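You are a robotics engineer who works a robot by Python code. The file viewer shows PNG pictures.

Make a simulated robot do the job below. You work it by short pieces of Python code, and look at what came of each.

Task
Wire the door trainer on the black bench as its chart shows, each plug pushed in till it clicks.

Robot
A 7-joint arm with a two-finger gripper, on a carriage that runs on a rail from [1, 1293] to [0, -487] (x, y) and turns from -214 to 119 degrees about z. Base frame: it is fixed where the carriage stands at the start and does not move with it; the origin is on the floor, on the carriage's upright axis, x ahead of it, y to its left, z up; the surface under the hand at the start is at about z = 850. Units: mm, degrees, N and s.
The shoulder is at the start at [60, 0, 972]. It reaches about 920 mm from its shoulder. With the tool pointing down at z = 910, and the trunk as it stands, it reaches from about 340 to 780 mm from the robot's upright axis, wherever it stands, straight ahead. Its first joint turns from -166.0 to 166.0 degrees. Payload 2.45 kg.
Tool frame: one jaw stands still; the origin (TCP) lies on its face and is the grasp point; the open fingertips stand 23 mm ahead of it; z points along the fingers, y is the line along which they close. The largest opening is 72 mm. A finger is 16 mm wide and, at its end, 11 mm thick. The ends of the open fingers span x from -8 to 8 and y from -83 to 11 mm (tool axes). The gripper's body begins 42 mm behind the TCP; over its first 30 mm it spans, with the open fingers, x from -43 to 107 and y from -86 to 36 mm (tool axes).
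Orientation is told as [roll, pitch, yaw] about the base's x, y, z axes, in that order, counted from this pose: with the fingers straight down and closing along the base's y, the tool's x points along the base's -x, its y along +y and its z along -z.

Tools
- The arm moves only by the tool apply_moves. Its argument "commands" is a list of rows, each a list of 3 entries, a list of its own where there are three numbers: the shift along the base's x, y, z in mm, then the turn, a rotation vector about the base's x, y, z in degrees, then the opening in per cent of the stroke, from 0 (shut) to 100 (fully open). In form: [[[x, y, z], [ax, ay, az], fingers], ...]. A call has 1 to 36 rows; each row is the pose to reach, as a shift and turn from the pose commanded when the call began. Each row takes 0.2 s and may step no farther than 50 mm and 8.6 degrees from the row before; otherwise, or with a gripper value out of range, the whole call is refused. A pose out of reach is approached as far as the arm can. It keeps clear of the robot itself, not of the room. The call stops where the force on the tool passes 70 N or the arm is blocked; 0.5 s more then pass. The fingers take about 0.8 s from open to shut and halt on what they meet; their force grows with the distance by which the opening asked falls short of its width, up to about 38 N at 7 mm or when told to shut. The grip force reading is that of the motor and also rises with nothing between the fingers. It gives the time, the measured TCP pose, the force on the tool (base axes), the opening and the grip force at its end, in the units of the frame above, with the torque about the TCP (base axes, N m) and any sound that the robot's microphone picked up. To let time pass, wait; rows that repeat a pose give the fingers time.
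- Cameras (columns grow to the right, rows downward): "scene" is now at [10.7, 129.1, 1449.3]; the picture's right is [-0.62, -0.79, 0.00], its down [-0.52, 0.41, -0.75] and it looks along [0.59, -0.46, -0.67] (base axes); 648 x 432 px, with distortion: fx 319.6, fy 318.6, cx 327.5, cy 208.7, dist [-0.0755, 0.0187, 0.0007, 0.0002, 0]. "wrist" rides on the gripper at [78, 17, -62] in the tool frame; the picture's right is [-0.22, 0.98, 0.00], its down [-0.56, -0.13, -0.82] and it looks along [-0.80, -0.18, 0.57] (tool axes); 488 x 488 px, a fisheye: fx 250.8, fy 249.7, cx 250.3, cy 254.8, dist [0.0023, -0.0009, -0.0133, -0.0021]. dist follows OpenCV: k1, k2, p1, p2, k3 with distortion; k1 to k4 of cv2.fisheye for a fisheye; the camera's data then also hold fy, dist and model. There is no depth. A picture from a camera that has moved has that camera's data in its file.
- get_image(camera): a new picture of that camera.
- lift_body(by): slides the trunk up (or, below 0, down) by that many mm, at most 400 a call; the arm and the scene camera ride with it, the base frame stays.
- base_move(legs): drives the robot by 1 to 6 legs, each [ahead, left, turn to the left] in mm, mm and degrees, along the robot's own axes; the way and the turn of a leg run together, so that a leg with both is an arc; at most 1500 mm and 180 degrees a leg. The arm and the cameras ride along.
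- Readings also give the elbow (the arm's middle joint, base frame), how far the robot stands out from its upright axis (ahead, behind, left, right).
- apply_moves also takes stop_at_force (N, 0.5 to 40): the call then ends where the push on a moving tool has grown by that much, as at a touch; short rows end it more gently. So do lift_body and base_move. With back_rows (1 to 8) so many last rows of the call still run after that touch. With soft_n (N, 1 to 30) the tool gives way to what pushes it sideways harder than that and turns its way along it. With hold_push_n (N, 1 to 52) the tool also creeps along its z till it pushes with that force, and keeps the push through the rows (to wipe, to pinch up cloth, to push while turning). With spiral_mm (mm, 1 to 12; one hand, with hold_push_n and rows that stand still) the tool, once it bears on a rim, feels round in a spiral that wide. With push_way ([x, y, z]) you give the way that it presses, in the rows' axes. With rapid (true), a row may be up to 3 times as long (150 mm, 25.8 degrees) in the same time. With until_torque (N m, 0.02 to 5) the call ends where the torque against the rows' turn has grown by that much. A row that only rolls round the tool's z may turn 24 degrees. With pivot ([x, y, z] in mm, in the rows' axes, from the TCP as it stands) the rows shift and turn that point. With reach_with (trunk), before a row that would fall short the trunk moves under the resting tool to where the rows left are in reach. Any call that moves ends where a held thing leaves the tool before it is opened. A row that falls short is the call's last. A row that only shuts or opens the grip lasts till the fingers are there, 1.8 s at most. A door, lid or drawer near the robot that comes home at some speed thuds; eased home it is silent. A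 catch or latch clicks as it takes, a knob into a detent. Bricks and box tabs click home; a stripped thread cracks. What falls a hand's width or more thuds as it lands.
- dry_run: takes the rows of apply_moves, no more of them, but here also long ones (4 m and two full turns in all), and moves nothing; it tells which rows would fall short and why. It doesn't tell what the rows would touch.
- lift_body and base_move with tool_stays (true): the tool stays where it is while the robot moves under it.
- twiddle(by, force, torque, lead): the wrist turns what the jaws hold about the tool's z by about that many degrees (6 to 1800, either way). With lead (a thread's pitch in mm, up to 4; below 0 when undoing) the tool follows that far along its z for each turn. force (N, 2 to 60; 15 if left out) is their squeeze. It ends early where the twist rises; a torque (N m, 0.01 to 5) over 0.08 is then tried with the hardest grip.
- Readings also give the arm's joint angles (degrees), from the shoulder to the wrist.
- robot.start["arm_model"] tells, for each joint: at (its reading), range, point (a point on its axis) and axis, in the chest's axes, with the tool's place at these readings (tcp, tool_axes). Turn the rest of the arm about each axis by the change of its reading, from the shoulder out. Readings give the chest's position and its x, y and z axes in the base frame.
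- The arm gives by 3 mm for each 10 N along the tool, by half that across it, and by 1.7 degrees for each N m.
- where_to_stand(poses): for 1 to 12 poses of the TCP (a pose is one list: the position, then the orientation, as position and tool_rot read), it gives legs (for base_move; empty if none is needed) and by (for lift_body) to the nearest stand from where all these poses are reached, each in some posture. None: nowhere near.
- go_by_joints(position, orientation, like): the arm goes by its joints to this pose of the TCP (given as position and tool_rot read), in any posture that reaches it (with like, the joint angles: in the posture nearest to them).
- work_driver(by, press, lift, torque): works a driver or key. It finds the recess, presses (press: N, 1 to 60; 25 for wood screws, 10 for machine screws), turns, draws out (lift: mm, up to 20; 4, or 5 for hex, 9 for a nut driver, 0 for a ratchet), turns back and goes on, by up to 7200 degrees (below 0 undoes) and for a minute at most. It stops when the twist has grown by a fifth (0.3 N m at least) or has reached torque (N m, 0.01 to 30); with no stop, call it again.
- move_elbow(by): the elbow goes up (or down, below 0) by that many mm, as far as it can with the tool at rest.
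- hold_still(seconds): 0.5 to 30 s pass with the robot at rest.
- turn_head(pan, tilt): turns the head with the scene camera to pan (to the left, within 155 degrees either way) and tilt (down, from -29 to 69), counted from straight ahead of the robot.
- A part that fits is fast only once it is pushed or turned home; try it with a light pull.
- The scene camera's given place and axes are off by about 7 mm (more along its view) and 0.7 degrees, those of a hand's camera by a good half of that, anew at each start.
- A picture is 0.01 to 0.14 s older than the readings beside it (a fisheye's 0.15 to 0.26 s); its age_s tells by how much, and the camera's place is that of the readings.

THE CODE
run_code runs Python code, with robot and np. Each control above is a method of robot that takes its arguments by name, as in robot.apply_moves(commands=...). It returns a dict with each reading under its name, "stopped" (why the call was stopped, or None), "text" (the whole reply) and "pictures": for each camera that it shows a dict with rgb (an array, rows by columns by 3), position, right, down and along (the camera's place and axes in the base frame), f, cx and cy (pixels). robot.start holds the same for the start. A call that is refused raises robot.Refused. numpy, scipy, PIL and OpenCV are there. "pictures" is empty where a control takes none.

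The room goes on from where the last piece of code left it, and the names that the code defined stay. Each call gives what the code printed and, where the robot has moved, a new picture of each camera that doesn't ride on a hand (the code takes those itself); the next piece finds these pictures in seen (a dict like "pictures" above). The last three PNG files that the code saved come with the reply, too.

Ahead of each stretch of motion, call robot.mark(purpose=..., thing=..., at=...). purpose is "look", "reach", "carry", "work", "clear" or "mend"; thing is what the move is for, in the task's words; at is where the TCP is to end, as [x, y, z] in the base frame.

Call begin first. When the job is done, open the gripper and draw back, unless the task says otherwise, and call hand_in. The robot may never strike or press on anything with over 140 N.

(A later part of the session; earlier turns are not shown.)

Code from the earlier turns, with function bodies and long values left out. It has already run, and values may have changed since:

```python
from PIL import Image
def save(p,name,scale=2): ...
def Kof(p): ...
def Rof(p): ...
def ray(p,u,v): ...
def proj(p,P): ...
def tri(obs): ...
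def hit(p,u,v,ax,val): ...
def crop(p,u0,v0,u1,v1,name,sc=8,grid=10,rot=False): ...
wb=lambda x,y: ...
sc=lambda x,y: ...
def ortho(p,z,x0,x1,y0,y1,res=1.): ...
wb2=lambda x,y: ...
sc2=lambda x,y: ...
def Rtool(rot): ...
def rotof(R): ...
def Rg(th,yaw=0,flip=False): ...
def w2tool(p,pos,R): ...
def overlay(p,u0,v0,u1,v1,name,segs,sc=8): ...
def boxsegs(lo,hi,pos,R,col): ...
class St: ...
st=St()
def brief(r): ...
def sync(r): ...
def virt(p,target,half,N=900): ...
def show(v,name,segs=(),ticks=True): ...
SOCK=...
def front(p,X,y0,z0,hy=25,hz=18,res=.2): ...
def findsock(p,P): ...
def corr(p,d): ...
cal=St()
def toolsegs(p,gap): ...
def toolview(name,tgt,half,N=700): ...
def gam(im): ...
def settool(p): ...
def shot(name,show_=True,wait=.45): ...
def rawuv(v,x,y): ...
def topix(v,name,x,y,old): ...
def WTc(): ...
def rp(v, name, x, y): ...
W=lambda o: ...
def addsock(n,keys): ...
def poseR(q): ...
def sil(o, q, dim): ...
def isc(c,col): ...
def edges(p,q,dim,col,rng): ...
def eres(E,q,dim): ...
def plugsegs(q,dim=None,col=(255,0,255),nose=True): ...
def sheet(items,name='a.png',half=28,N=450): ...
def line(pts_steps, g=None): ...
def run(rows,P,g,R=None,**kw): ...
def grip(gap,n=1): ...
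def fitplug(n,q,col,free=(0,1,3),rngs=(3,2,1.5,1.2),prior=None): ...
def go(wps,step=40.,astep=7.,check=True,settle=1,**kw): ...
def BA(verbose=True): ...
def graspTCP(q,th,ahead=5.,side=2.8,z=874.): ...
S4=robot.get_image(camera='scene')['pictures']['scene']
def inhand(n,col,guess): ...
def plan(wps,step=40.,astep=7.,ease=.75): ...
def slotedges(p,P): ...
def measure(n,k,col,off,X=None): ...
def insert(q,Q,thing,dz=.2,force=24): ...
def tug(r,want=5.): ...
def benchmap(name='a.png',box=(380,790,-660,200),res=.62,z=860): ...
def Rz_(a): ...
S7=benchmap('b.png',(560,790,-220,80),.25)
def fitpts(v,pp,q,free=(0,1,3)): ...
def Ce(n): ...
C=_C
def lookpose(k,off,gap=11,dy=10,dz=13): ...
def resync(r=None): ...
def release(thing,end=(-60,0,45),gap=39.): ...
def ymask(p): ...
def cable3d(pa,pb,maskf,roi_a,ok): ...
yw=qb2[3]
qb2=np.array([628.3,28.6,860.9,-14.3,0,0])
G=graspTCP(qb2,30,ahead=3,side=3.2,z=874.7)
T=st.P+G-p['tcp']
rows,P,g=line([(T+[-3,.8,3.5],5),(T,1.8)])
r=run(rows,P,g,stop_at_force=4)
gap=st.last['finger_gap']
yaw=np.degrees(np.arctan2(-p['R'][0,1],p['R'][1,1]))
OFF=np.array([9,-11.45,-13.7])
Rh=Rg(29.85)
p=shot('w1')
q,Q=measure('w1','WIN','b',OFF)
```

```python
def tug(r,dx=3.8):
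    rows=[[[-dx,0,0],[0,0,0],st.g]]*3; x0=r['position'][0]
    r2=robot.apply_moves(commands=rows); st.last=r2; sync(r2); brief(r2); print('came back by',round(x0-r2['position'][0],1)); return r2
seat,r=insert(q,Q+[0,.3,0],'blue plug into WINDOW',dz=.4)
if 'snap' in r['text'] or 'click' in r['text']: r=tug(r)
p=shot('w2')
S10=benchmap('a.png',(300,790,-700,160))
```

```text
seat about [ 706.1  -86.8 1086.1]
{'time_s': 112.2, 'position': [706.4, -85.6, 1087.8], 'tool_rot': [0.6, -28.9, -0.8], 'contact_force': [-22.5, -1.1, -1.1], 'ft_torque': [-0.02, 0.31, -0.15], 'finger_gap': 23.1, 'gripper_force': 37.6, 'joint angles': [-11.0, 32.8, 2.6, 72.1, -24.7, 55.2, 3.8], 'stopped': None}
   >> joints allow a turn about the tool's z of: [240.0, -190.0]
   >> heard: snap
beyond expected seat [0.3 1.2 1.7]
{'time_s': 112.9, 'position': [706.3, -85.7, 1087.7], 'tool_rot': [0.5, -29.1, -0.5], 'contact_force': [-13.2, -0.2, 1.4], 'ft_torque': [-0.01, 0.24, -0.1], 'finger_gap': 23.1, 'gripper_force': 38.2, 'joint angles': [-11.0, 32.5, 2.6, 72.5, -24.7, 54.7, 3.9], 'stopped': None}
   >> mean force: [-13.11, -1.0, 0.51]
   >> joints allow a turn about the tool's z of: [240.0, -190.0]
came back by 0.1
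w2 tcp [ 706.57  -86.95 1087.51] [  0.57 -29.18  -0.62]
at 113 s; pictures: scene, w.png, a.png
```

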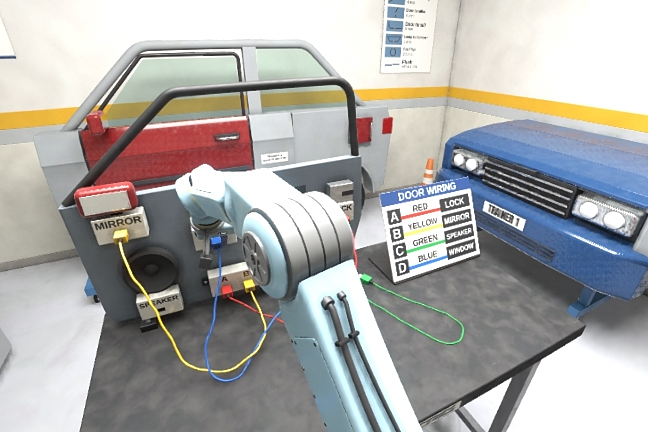

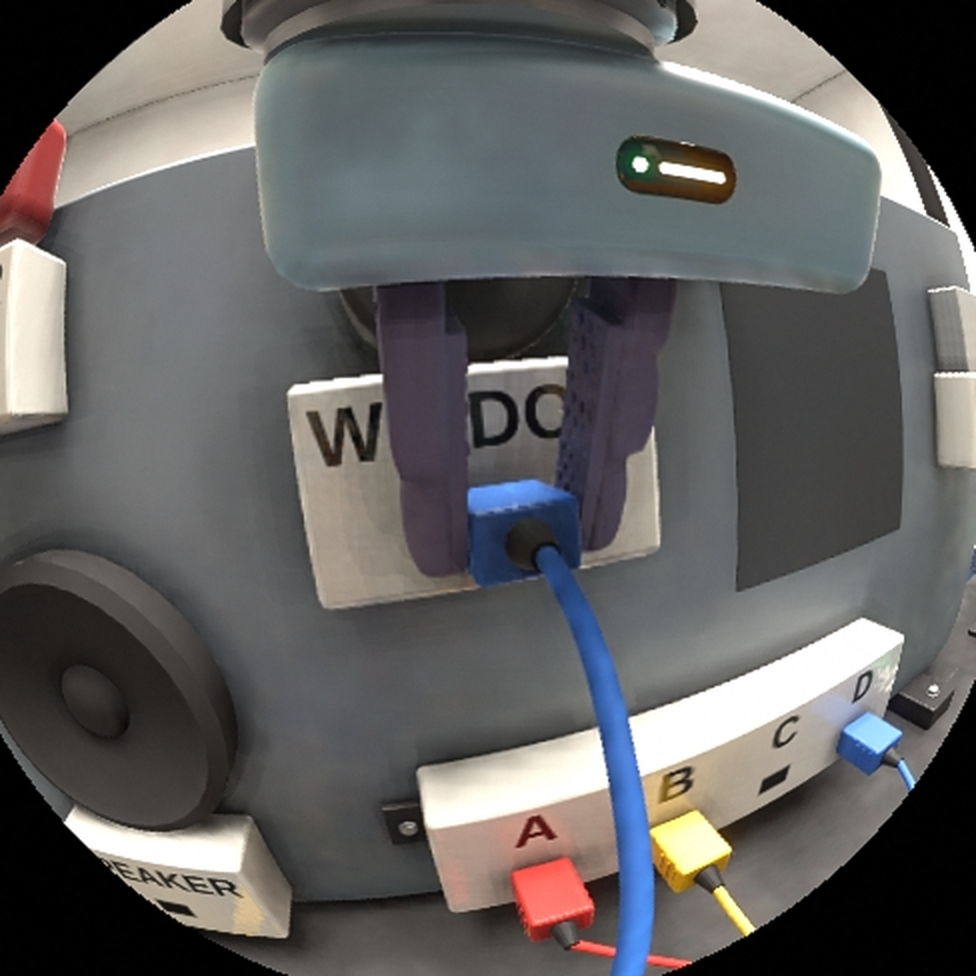

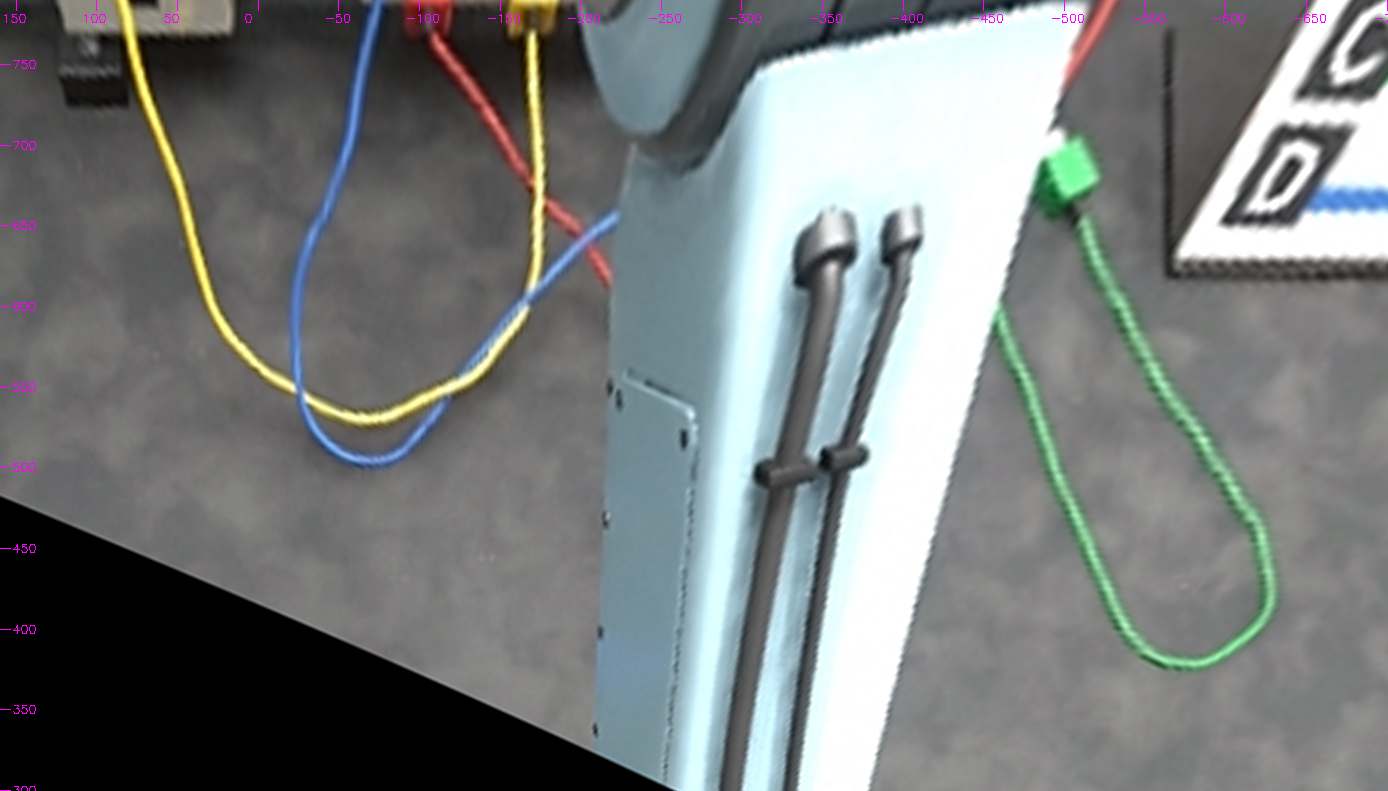

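```python
r=tug(r,7.)
def rmask(p):
    c=p['rgb'].astype(float); mx=c.max(2)+8
    return ((c[...,0]-np.maximum(c[...,1],c[...,2]))/mx>.3)&(c[...,0]>90)
S11=corr(seen['scene'],cal.s) if False else None
```

```text
{'time_s': 113.6, 'position': [707.2, -85.7, 1086.3], 'tool_rot': [0.4, -30.1, -0.1], 'contact_force': [5.7, 1.2, 1.5], 'ft_torque': [-0.02, -0.15, 0.02], 'finger_gap': 23.1, 'gripper_force': 38.6, 'joint angles': [-11.0, 31.8, 2.6, 74.0, -24.4, 52.6, 4.5], 'stopped': None}
   >> mean force: [5.99, 1.38, 1.92]
   >> joints allow a turn about the tool's z of: [240.0, -190.0]
came back by -0.9
at 114 s; pictures: scene
```

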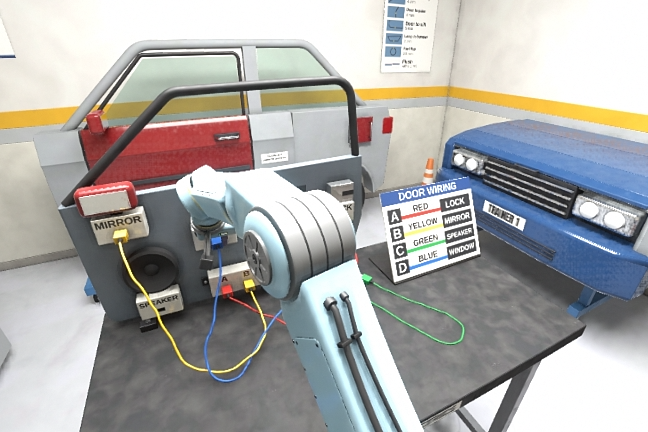

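```python
S4c=corr(S4,cal.s)
vg1=virt(C('bm1'),(640,-470,960),220,900); vg2=virt(S4c,(660,-490,950),200,900)
Image.fromarray(np.hstack([vg1['rgb'],vg2['rgb']])).save('a.png')
G1=fitplug(['W0','bm1'],[648,-437,860.7,30,0,0],'g',(0,1,3),rngs=(5,4,3,2.5)); G2=fitplug(['W0','l1'],[679,-499,860.7,30,0,0],'g',(0,1,3),rngs=(5,4,3,2.5))
T_=[show(virt(c,q[:3],40,450),None,plugsegs(q)) for c,q in [(C('W0'),G1),(C('bm1'),G1),(S4c,G1),(C('W0'),G2),(C('l1'),G2),(S4c,G2)]]
Image.fromarray(np.vstack([np.hstack(T_[:3]),np.hstack(T_[3:])])).save('b.png')
```

```text
fit ['W0', 'bm1'] [ 645.29 -435.79  860.7    33.94    0.      0.  ] 78 0.94
fit ['W0', 'l1'] [ 678.32 -498.    860.7    27.13    0.      0.  ] 84 0.89
at 114 s; pictures: a.png, b.png
```

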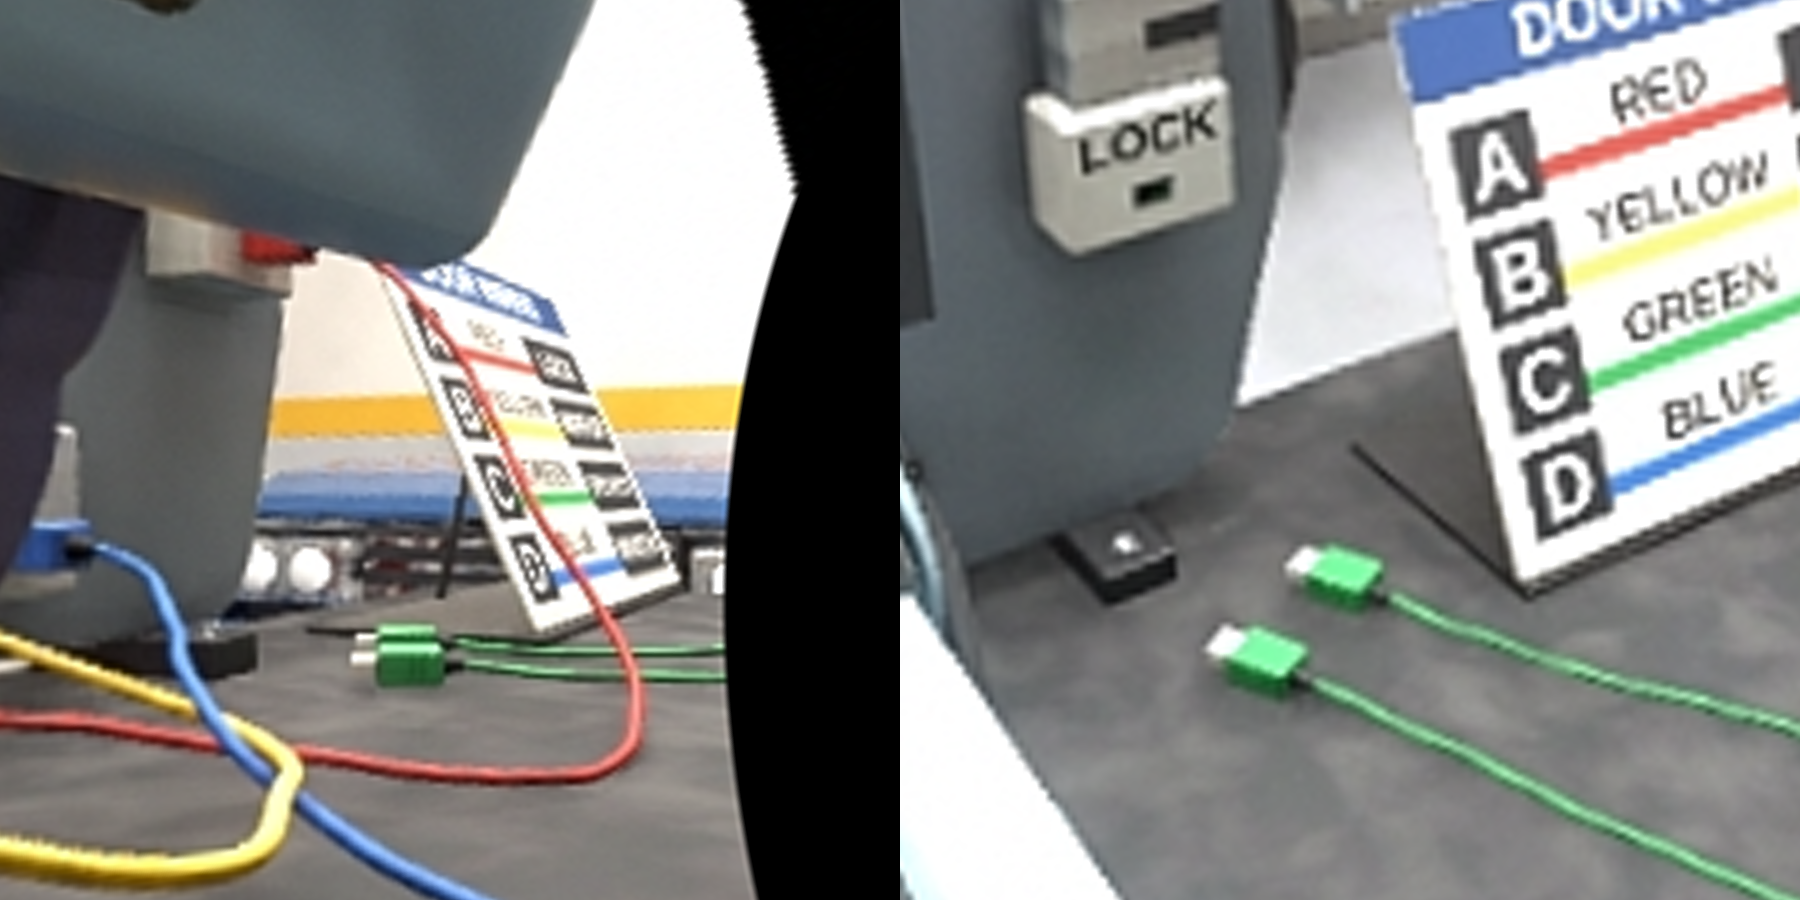

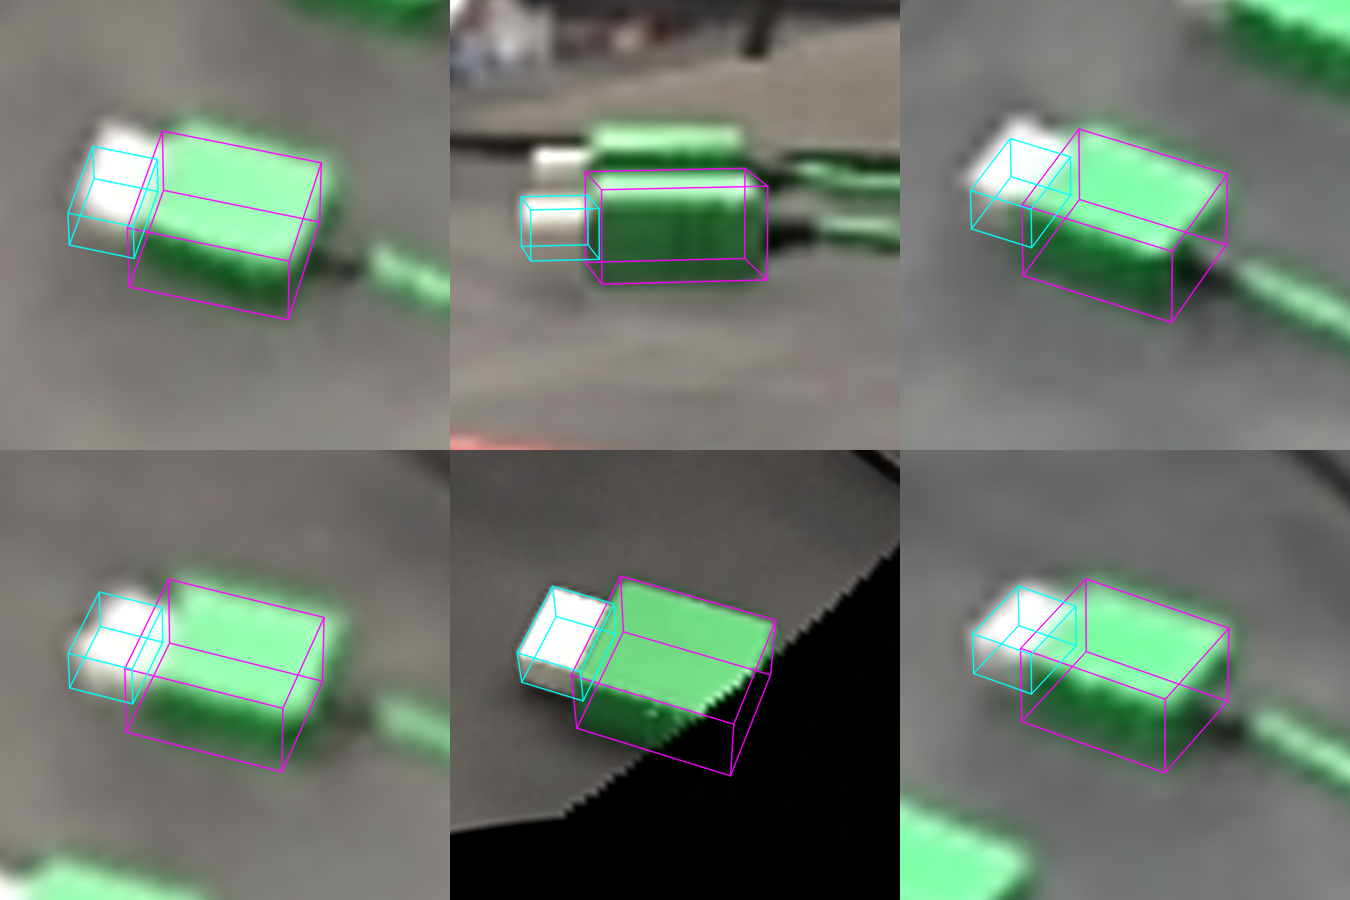

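```python
print('chart BL',tri([(vg1,535,640),(vg2,625,590)]),'TL',tri([(vg1,372,255),(vg2,490,17)]))
print('base back',hit(vg2,452,445,2,854))
pc=C('bm1')
roi=np.zeros((432,648),bool); roi[224:335,340:375]=True
def rmask2(p):
    m=rmask(p)
    return m
Rr=cable3d(S7,pc,rmask,roi,lambda X:(X[:,2]>848)&(X[:,0]<715)&(X[:,0]>450)); print(Rr.round(0))
def handpts(P,R):
    pts=[]
    for z in np.arange(-72,-41,10):
        for y in np.arange(-86,37,10):
            for x in (-25,0,22): pts.append((x,y,z))
    for z in np.arange(-230,-70,10):
        for a in np.arange(0,360,20):
            r_=40 if z>-120 else 55; pts.append((r_*np.cos(np.radians(a)),r_*np.sin(np.radians(a)),z))
    for x in np.arange(40,108,10): pts+= [(x,5,-65),(x,33,-65)]
    return P+np.array(pts)@R.T
Gg=graspTCP(G1,30,ahead=3,side=3.2,z=874.6); H=handpts(Gg,Rg(30,32)); print(Gg)
for X in Rr: print(X.round(0),np.linalg.norm(H-X,axis=1).min().round(0))
```

```text
chart BL (array([ 630.65043301, -570.84405896,  854.57249495]), [0.7560408002361135, 0.7560408002363395]) TL (array([ 751.4187347 , -583.65330723, 1091.14040024]), [11.997863989671327, 11.997863989671309])
base back [ 777.38397335 -569.75766955  854.        ]
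[[ 706. -429. 1055.]
 [ 656. -433. 1043.]
 [ 647. -428. 1037.]
 [ 637. -428. 1024.]
 [ 628. -426. 1018.]
 [ 622. -425. 1009.]
 [ 616. -425. 1001.]
 [ 603. -417.  999.]
 [ 604. -419.  985.]
 [ 599. -416.  977.]
 [ 594. -415.  968.]
 [ 588. -410.  961.]
 [ 584. -409.  951.]
 [ 578. -408.  943.]
 [ 573. -405.  932.]
 [ 567. -402.  924.]
 [ 560. -402.  916.]
 [ 548. -402.  899.]
 [ 543. -399.  891.]
 [ 537. -396.  884.]
 [ 532. -394.  876.]
 [ 529. -392.  866.]
 [ 525. -385.  858.]
 [ 523. -380.  848.]]
[ 627.89671137 -429.68471375  874.6       ]
[ 706. -429. 1055.] 99.0
[ 656. -433. 1043.] 52.0
[ 647. -428. 1037.] 42.0
[ 637. -428. 1024.] 28.0
[ 628. -426. 1018.] 19.0
[ 622. -425. 1009.] 13.0
[ 616. -425. 1001.] 12.0
[ 603. -417.  999.] 7.0
[ 604. -419.  985.] 10.0
[ 599. -416.  977.] 6.0
[ 594. -415.  968.] 6.0
[ 588. -410.  961.] 6.0
[ 584. -409.  951.] 7.0
[ 578. -408.  943.] 8.0
[ 573. -405.  932.] 17.0
[ 567. -402.  924.] 23.0
[ 560. -402.  916.] 26.0
[ 548. -402.  899.] 34.0
[ 543. -399.  891.] 41.0
[ 537. -396.  884.] 49.0
[ 532. -394.  876.] 58.0
[ 529. -392.  866.] 65.0
[ 525. -385.  858.] 75.0
[ 523. -380.  848.] 85.0
at 114 s; pictures: none, as the robot has not moved
```

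```python
release('blue plug',(-65,-5,46),gap=36)
yw=32.; G1[3]=yw; G1[:2]=(646.5,-436.5); Gg=graspTCP(G1,30,ahead=3,side=3.2,z=874.6)
robot.mark(purpose='reach',thing='green plug',at=[float(x) for x in Gg])
go([((560,-220,1110),Rg(30,8),None),((515,-420,1020),Rg(30,24),None),((548,-480,935),Rg(30,yw),None),(Gg+Rz_(yw)@[-24,0,19],None,34)],step=38,settle=3)
p=shot('g1a')
q=fitplug('g1a',G1,'g',(0,1,2,3),prior=[3,3,1,3]); q2=fitplug('g1a',G2,'g',(0,1,3),prior=[3,3,3]); sheet([('g1a',q),('g1a',q2)],N=600)
```

```text
{'time_s': 115.3, 'position': [639.6, -90.6, 1131.3], 'tool_rot': [0.2, -29.5, -0.2], 'contact_force': [0.4, -0.4, 0.7], 'ft_torque': [0.01, -0.01, -0.02], 'finger_gap': 35.7, 'gripper_force': 0.0, 'joint angles': [-12.1, 21.0, 2.3, 83.9, -24.8, 54.5, 4.9], 'stopped': None}
   >> joints allow a turn about the tool's z of: [270.0, -190.0]
{'time_s': 119.5, 'position': [607.0, -441.6, 894.3], 'tool_rot': [0.3, -29.7, 31.7], 'contact_force': [0.9, 0.3, -1.4], 'ft_torque': [0.0, 0.02, 0.0], 'finger_gap': 34.2, 'gripper_force': 0.0, 'joint angles': [38.9, 41.1, 12.4, 94.8, 22.2, 40.6, -98.2], 'stopped': None}
   >> mean force: [0.06, -0.2, -0.02]
   >> joints allow a turn about the tool's z of: [320.0, -130.0]
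g1a tcp [ 607.66 -441.01  895.21] [  0.23 -29.88  31.69]
fit g1a [ 643.72 -435.14  863.02   26.8     0.      0.  ] 56 0.4
fit g1a [ 681.13 -497.3   860.7    31.28    0.      0.  ] 71 1.01
at 120 s; pictures: scene, w.png, a.png
```

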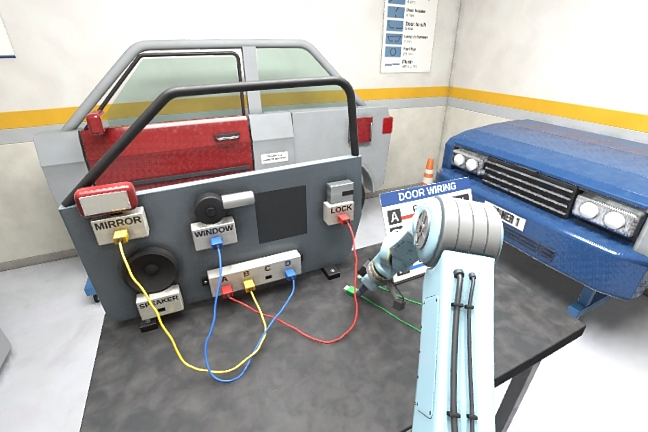

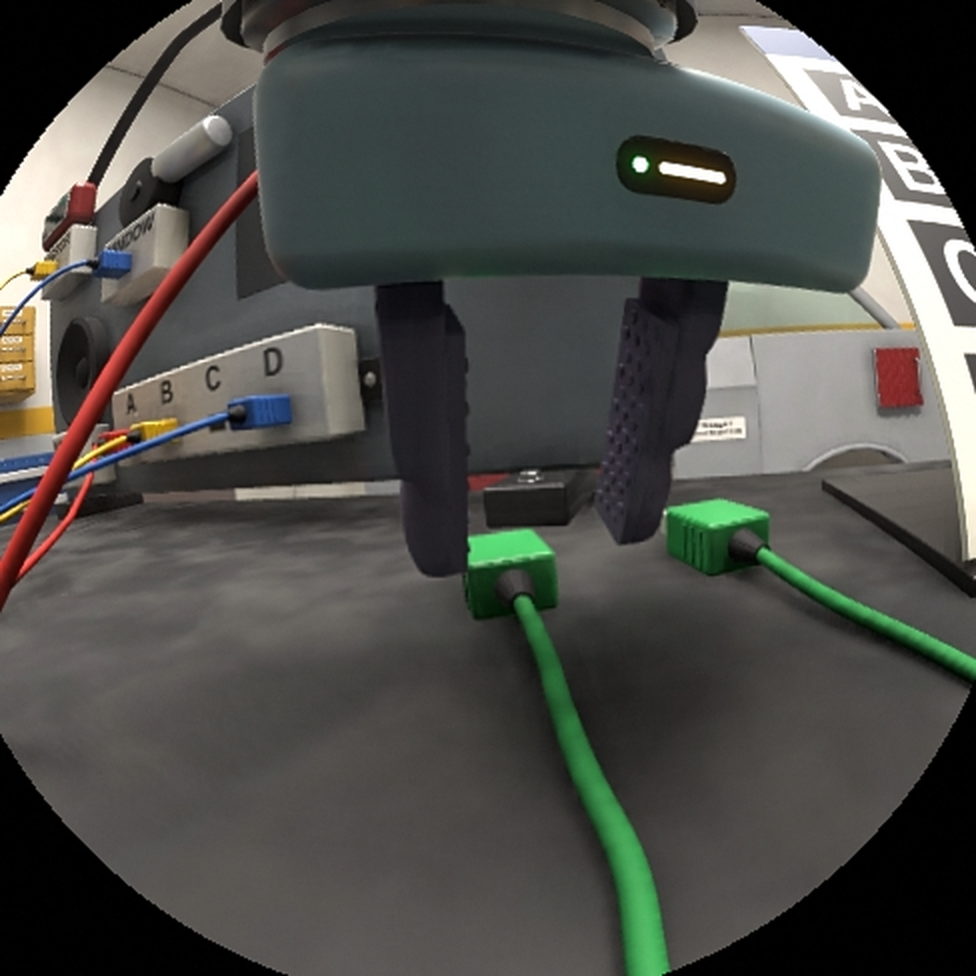

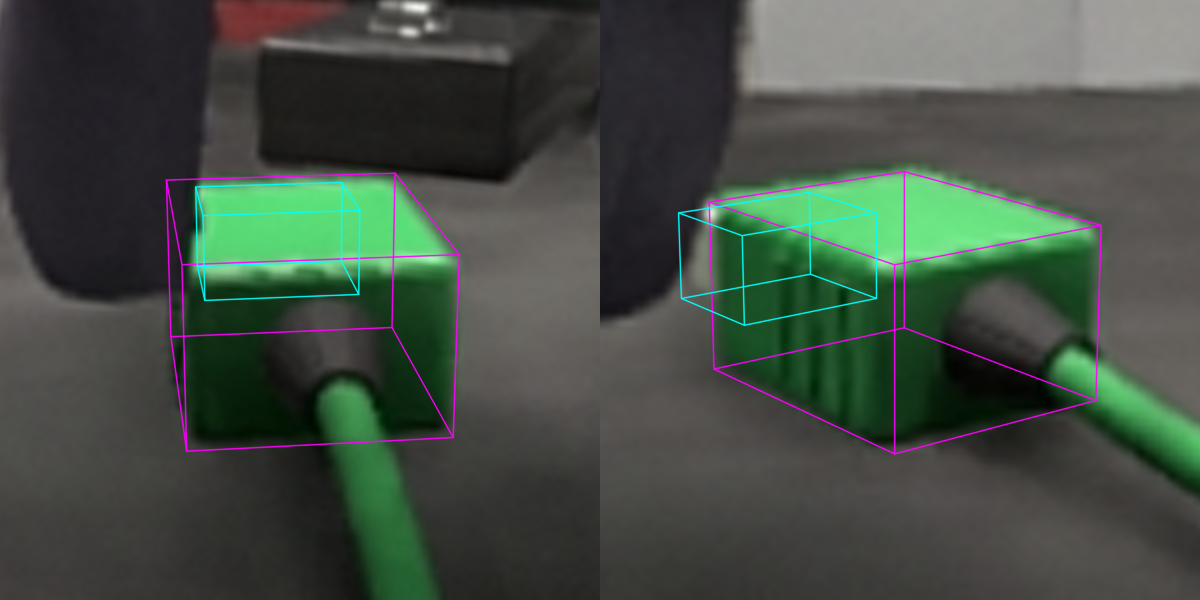

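```python
qg=np.array([645,-435.2,862.2,28.5,0,0]); G=graspTCP(qg,30,ahead=3,side=3.3,z=875.8)
T=st.P+G-p['tcp']
r=go([(T+Rz_(28.5)@[-4,0,4],Rg(30,28.8),None),(T,None,None)],step=4.2,astep=1.5,settle=0,stop_at_force=4)
p=shot('g1b',False); q=fitplug('g1b',qg,'g',(0,1,2),prior=[2,2,2]); o_=Rz_(-28.5)@(q[:3]-p['tcp']); print(o_)
if not r['stopped'] and -15.3<o_[2] and 5<o_[0]<16:
    grip(0); p=shot('g1c'); gap=st.last['finger_gap']; yaw=np.degrees(np.arctan2(-p['R'][0,1],p['R'][1,1]))
    OFF=inhand('g1c','g',np.array([o_[0],-gap/2,o_[2]])); OFF[1]=-gap/2; print(rotof(Rz_(-yaw)@p['R']))
```

```text
{'time_s': 121.8, 'position': [627.9, -429.7, 874.4], 'tool_rot': [0.3, -29.6, 28.9], 'contact_force': [0.7, -0.1, -1.7], 'ft_torque': [0.0, 0.0, -0.01], 'finger_gap': 34.2, 'gripper_force': 0.1, 'joint angles': [35.7, 43.6, 11.6, 93.6, 24.5, 36.3, -93.9], 'stopped': None}
   >> joints allow a turn about the tool's z of: [310.0, -140.0]
g1b tcp [ 628.9  -429.36  874.71] [  0.19 -29.76  28.84]
fit g1b [ 645.18 -436.61  860.91   28.5     0.      0.  ] 60 0.75
[ 10.84940823 -14.14121129 -13.80570145]
{'time_s': 122.6, 'position': [628.0, -429.6, 874.5], 'tool_rot': [0.2, -29.6, 28.9], 'contact_force': [0.6, -0.1, -0.5], 'ft_torque': [-0.01, 0.01, -0.02], 'finger_gap': 22.8, 'gripper_force': 38.0, 'joint angles': [35.7, 43.6, 11.6, 93.6, 24.5, 36.3, -93.9], 'stopped': None}
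   >> mean force: [-0.14, 0.32, -0.09]
   >> joints allow a turn about the tool's z of: [310.0, -140.0]
g1c tcp [ 628.9  -429.27  874.82] [  0.18 -29.77  28.85]
fit g1c [ 643.56 -434.42  862.08   28.93    0.      0.  ] 49 0.71
in hand [ 10.34 -11.6  -12.75] yaw 28.93
[  0.17663384 -29.76577971  -0.08769107]
at 123 s; pictures: scene, w.png, a.png
```

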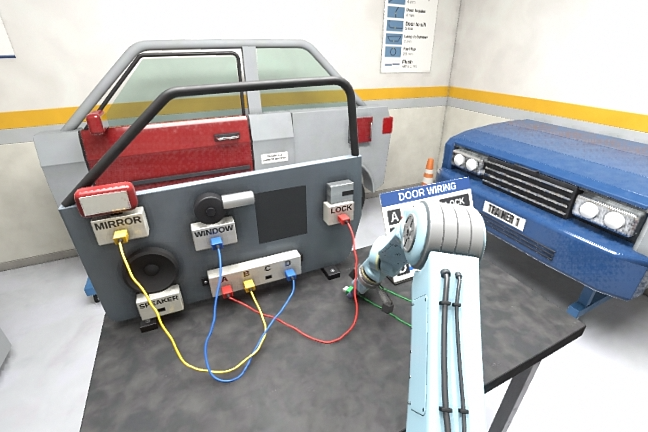

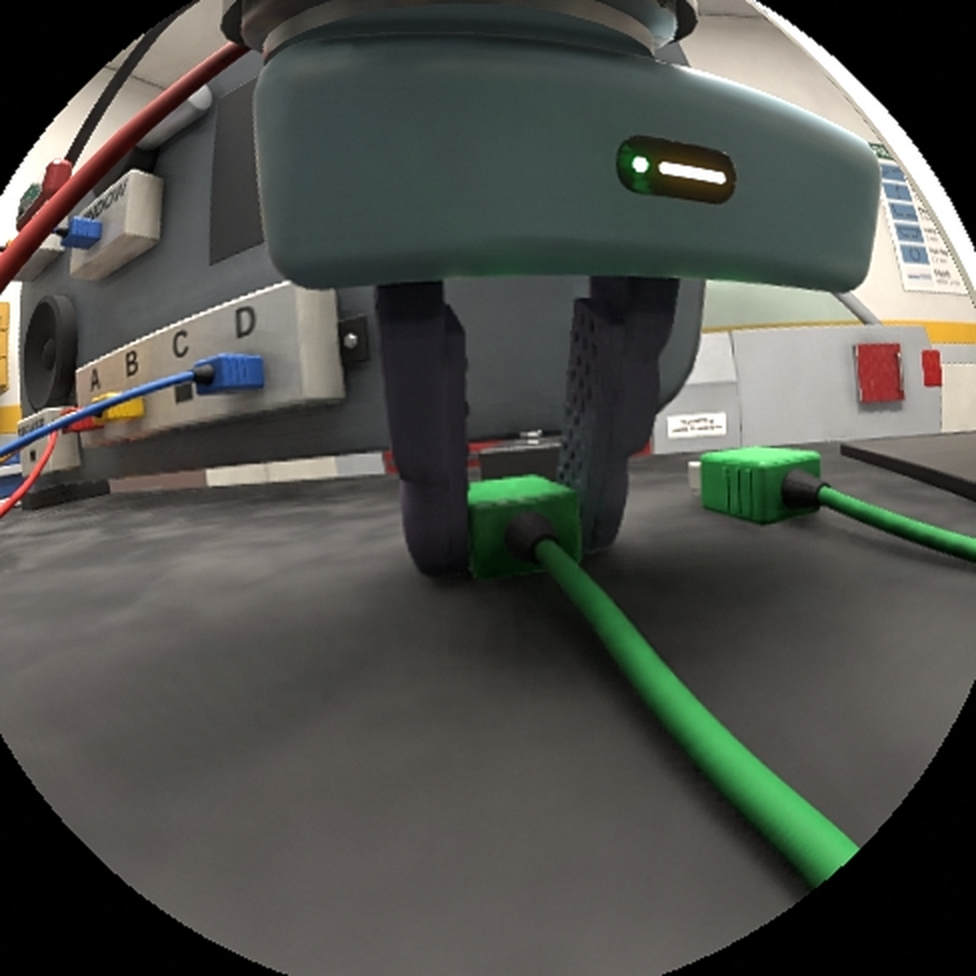

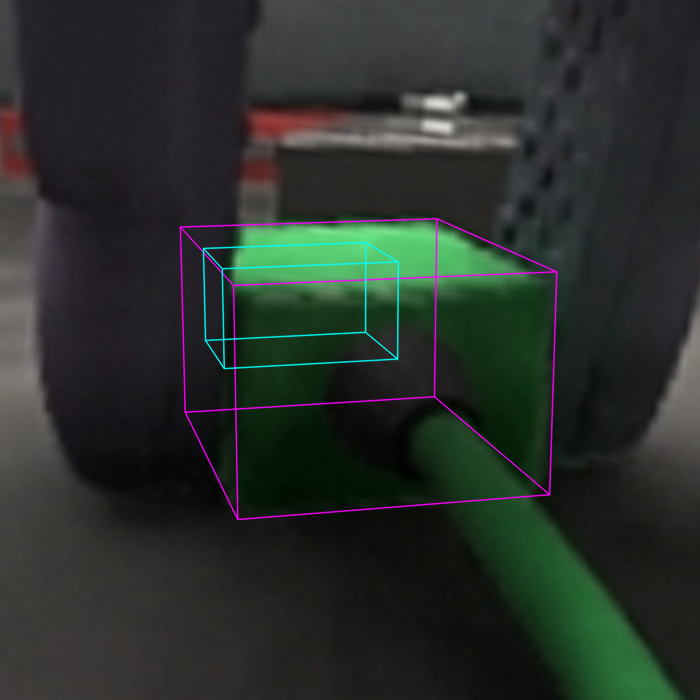

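```python
OFF=np.array([10.5,-11.4,-13.3]); Rh=Rg(30)
robot.mark(purpose='carry',thing='green plug',at=[float(x) for x in SOCK['C']-OFF-[17,0,0]])
go([((585,-456,900),None,None),((525,-465,965),Rg(30,24),None),((505,-360,1005),Rg(30,12),None),((545,-235,995),Rg(30,2),None),((635,-198,955),Rh,None),(lookpose('C',OFF),Rh,None)],step=34,settle=3); st.Rcmd=Rh
p=shot('c1')
q,Q=measure('c1','C','g',OFF)
```

```text
{'time_s': 127.9, 'position': [683.9, -196.0, 923.2], 'tool_rot': [0.1, -29.6, 0.0], 'contact_force': [0.8, 0.1, -0.1], 'ft_torque': [0.0, 0.03, 0.02], 'finger_gap': 22.8, 'gripper_force': 37.9, 'joint angles': [-7.1, 36.7, -8.1, 96.8, 8.1, 20.3, -14.7], 'stopped': None}
   >> mean force: [0.07, -0.11, -0.05]
   >> joints allow a turn about the tool's z of: [250.0, -210.0]
c1 tcp [ 683.06 -196.43  922.31] [  0.09 -29.63  -0.19]
fit c1 [ 694.11 -207.83  909.28    0.      0.      0.  ] 47 0.39
plug-tcp [ 11.05 -11.4  -13.02] slot [ 733.4  -217.96  921.6 ] vs model [ 0.   -0.65 -0.24] 17.6 10.3 slot-plug [ 39.29 -10.13  12.32]
at 128 s; pictures: scene, w.png, a.png
```

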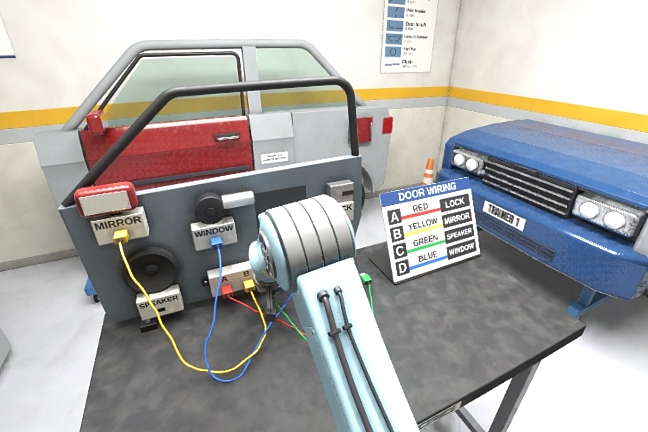

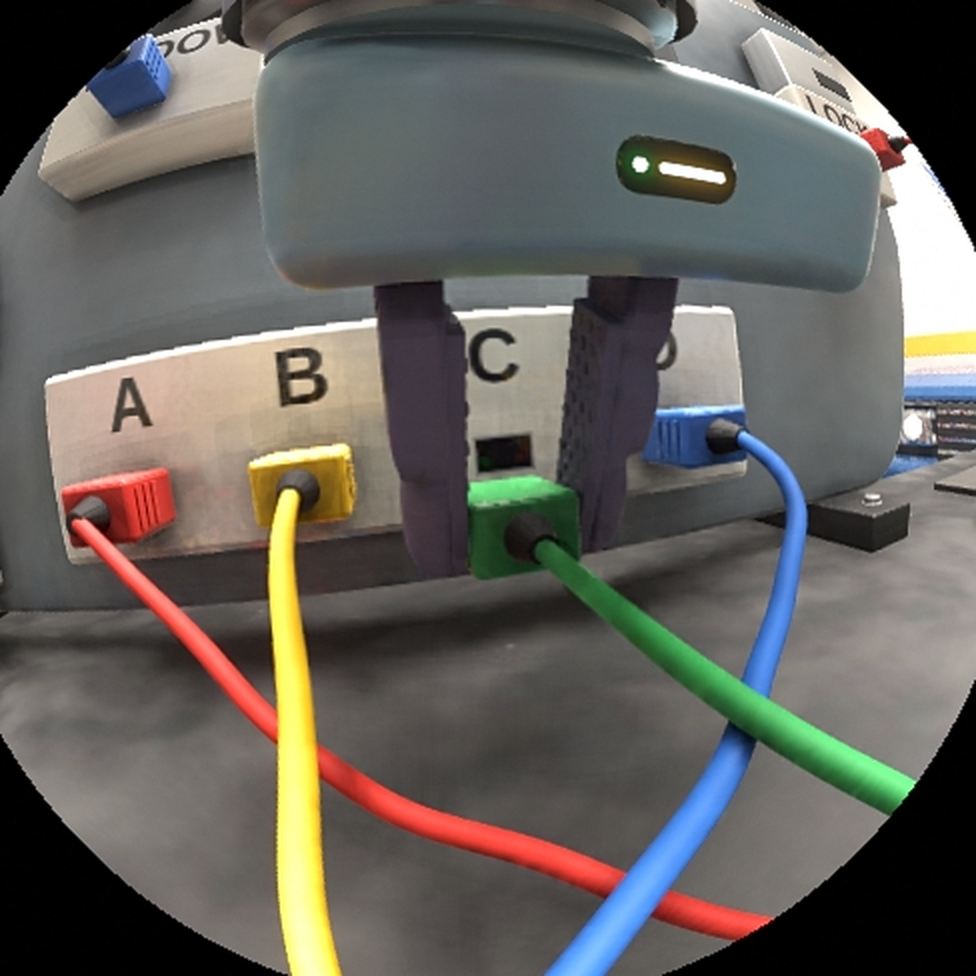

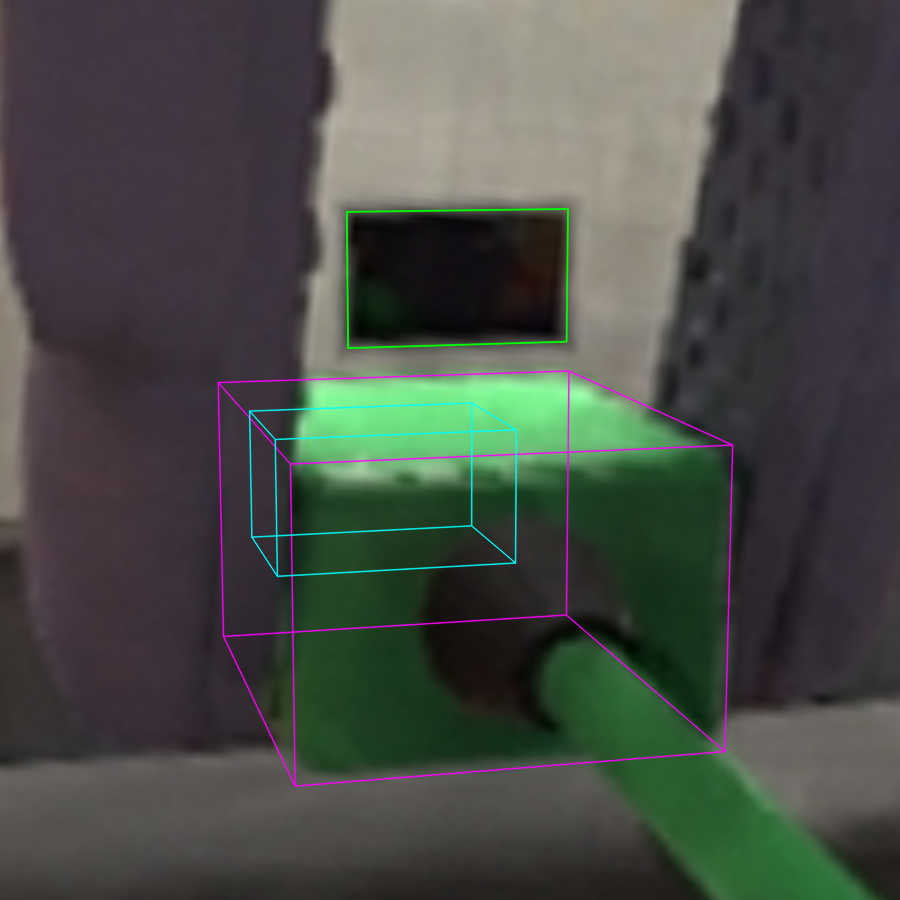

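```python
def tug2(r):
    return tug(r,max(4.,(-r['contact_force'][0]+5)/2.7))
seat,r=insert(q,Q+[0,.3,0],'green plug into C',dz=.5)
if 'snap' in r['text'] or 'click' in r['text']: r=tug2(r)
p=shot('c2')
S12=benchmap('a.png',(300,790,-700,160))
vg=virt(S12,(670,-500,865),70,800); show(vg,'b.png',plugsegs(G2))
```

```text
seat about [ 707.1 -205.7  935. ]
{'time_s': 132.8, 'position': [708.1, -204.9, 936.4], 'tool_rot': [0.1, -29.3, -0.4], 'contact_force': [-2.7, 1.3, 1.0], 'ft_torque': [0.0, 0.0, 0.03], 'finger_gap': 22.8, 'gripper_force': 38.1, 'joint angles': [-7.0, 38.5, -9.9, 90.5, 8.3, 26.3, -17.9], 'stopped': "stopped in row 20: the force on the tool changed by as much as was asked; the commanded pose now lies on the row's line, as far along as the tool got"}
   >> joints allow a turn about the tool's z of: [240.0, -210.0]
   >> heard: snap
   >> stopped in row 20: the force on the tool changed by as much as was asked; the commanded pose now lies on the row's line, as far along as the tool got
beyond expected seat [1.  0.8 1.4]
{'time_s': 133.4, 'position': [707.6, -205.2, 935.9], 'tool_rot': [0.2, -30.1, 0.2], 'contact_force': [6.2, 2.3, 1.8], 'ft_torque': [0.02, -0.11, 0.1], 'finger_gap': 22.8, 'gripper_force': 37.4, 'joint angles': [-6.3, 38.1, -9.0, 91.4, 9.0, 24.4, -18.3], 'stopped': None}
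   >> mean force: [6.3, 1.47, 2.55]
   >> joints allow a turn about the tool's z of: [240.0, -210.0]
came back by 0.5
c2 tcp [ 706.51 -206.36  935.09] [  0.18 -30.21   0.09]
at 133 s; pictures: scene, w.png, a.png, b.png
```

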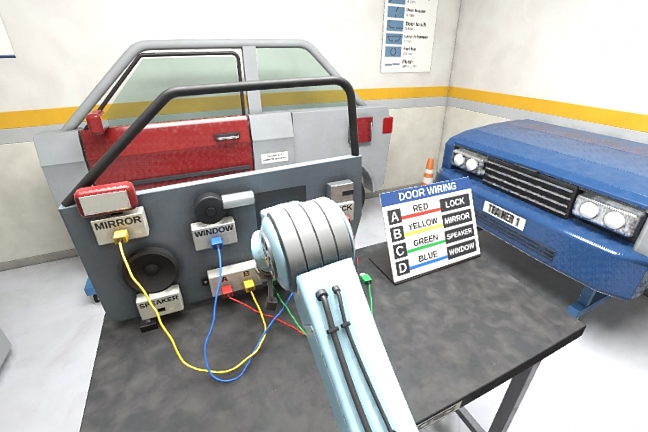

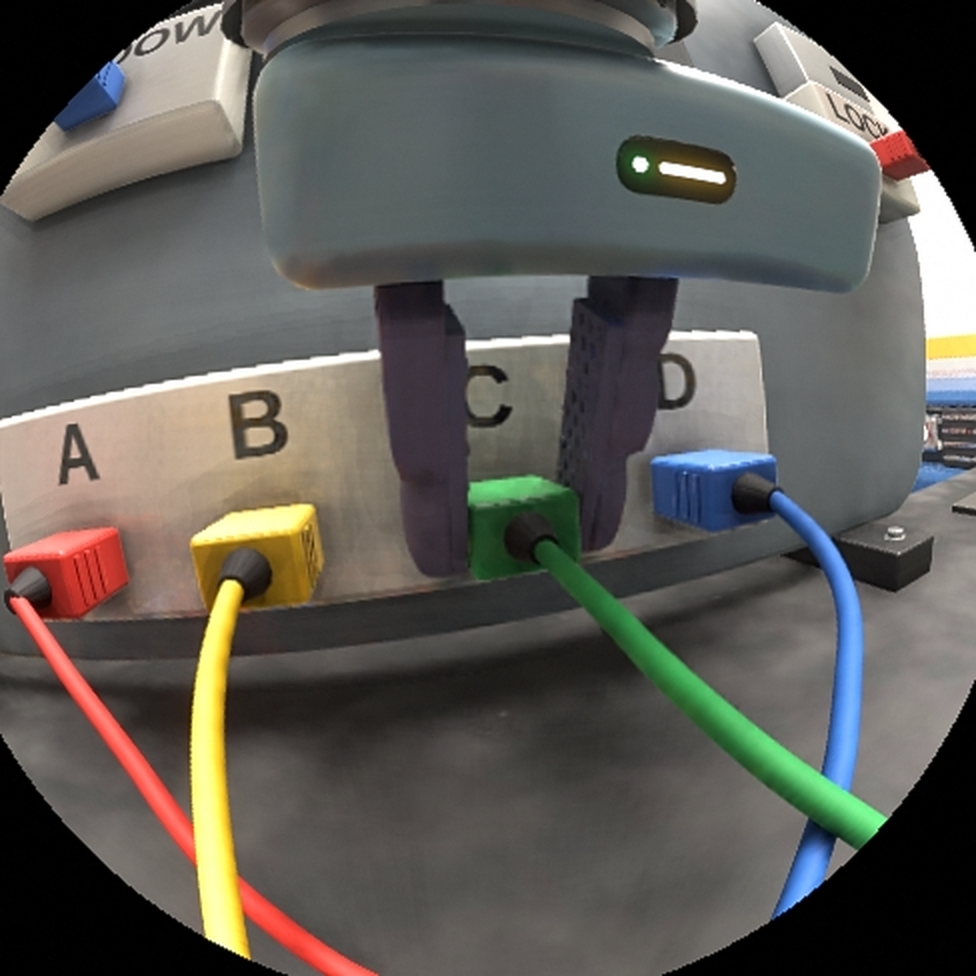

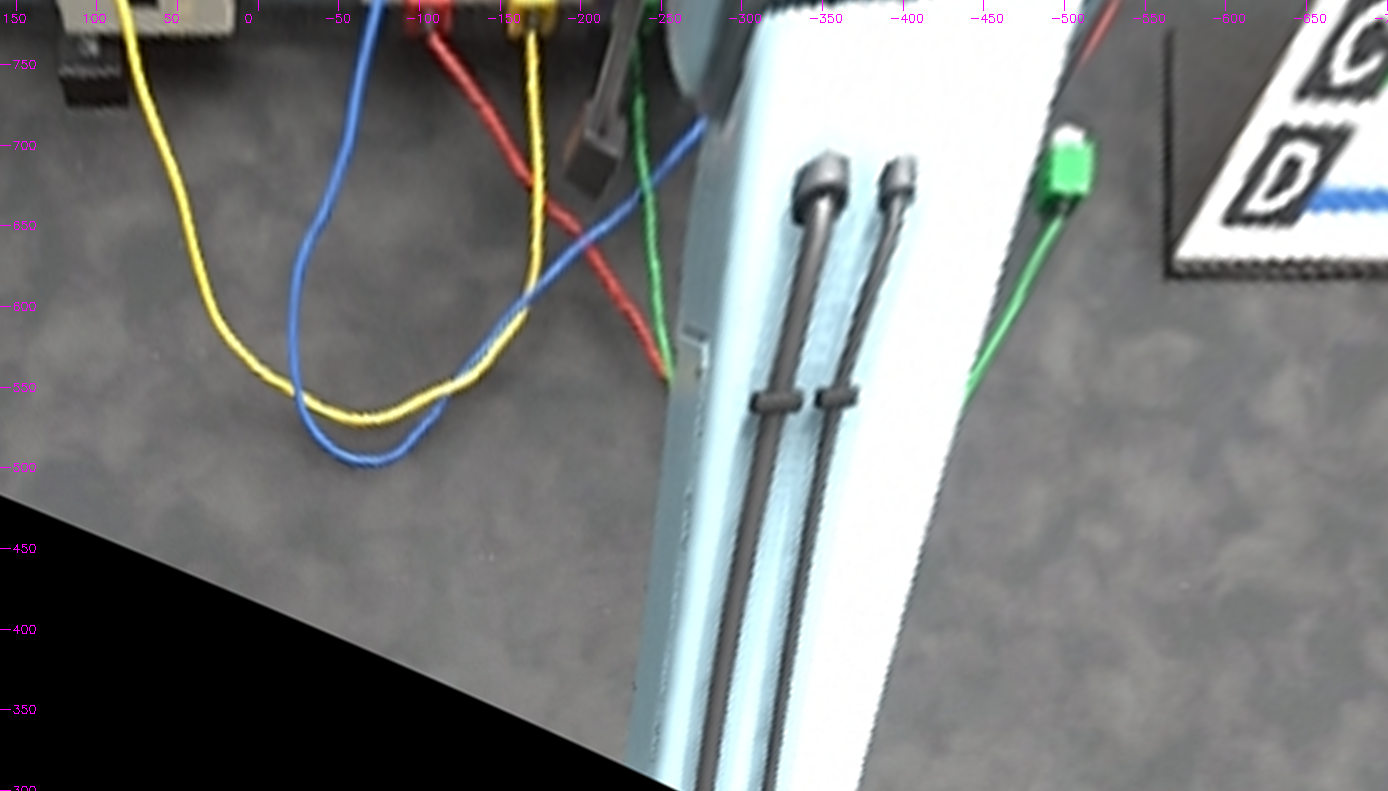

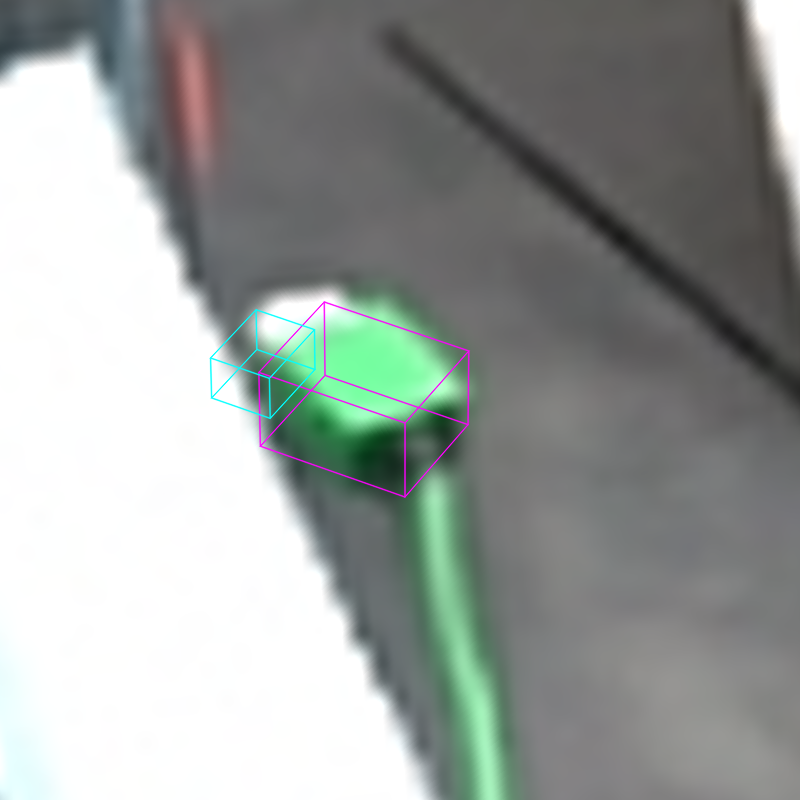

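```python
release('green plug',(-68,-4,48),gap=36)
robot.mark(purpose='reach',thing='green plug',at=[668,-475,875])
go([((530,-300,1005),Rg(30),None),((510,-430,980),None,None),((570,-474,930),None,None),((632,-475,901),None,43)],step=36,settle=3)
p=shot('g2a')
q=fitplug('g2a',[680,-499,861,0,0,0],'g',(0,1,2,3),rngs=(5,4,3,2,1.5,1.2),prior=[3,4,1,8]); sheet([('g2a',q)],N=600)
pc=C('g2a'); v=virt(pc,(660,-560,910),90,900)
segs=[((630.7,-571,854.5),(751,-571,1091),(255,0,255)),((630.7,-571,854.5),(777,-571,854.5),(255,0,255)),((630.7,-561,854.5),(751,-561,1091),(0,255,255))]
show(v,'b.png',segs)
```

```text
{'time_s': 135.1, 'position': [637.5, -209.7, 982.8], 'tool_rot': [0.5, -29.8, -0.1], 'contact_force': [2.0, 0.3, 1.0], 'ft_torque': [-0.01, -0.04, -0.01], 'finger_gap': 35.5, 'gripper_force': 0.0, 'joint angles': [-7.1, 26.4, -9.7, 103.6, 7.9, 24.2, -18.5], 'stopped': None}
   >> joints allow a turn about the tool's z of: [250.0, -210.0]
{'time_s': 138.8, 'position': [629.4, -475.1, 902.6], 'tool_rot': [0.2, -30.0, -0.2], 'contact_force': [0.2, 0.0, 0.3], 'ft_torque': [0.0, -0.01, -0.01], 'finger_gap': 43.2, 'gripper_force': 0.0, 'joint angles': [30.9, 39.8, 2.9, 94.7, 27.2, 26.0, -64.3], 'stopped': None}
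   >> mean force: [0.02, 0.13, -0.38]
   >> joints allow a turn about the tool's z of: [280.0, -180.0]
g2a tcp [ 628.63 -476.84  900.49] [  0.15 -29.97  -0.3 ]
fit g2a [ 675.42 -499.74  861.1    -4.73    0.      0.  ] 63 0.32
at 139 s; pictures: scene, w.png, a.png, b.png
```

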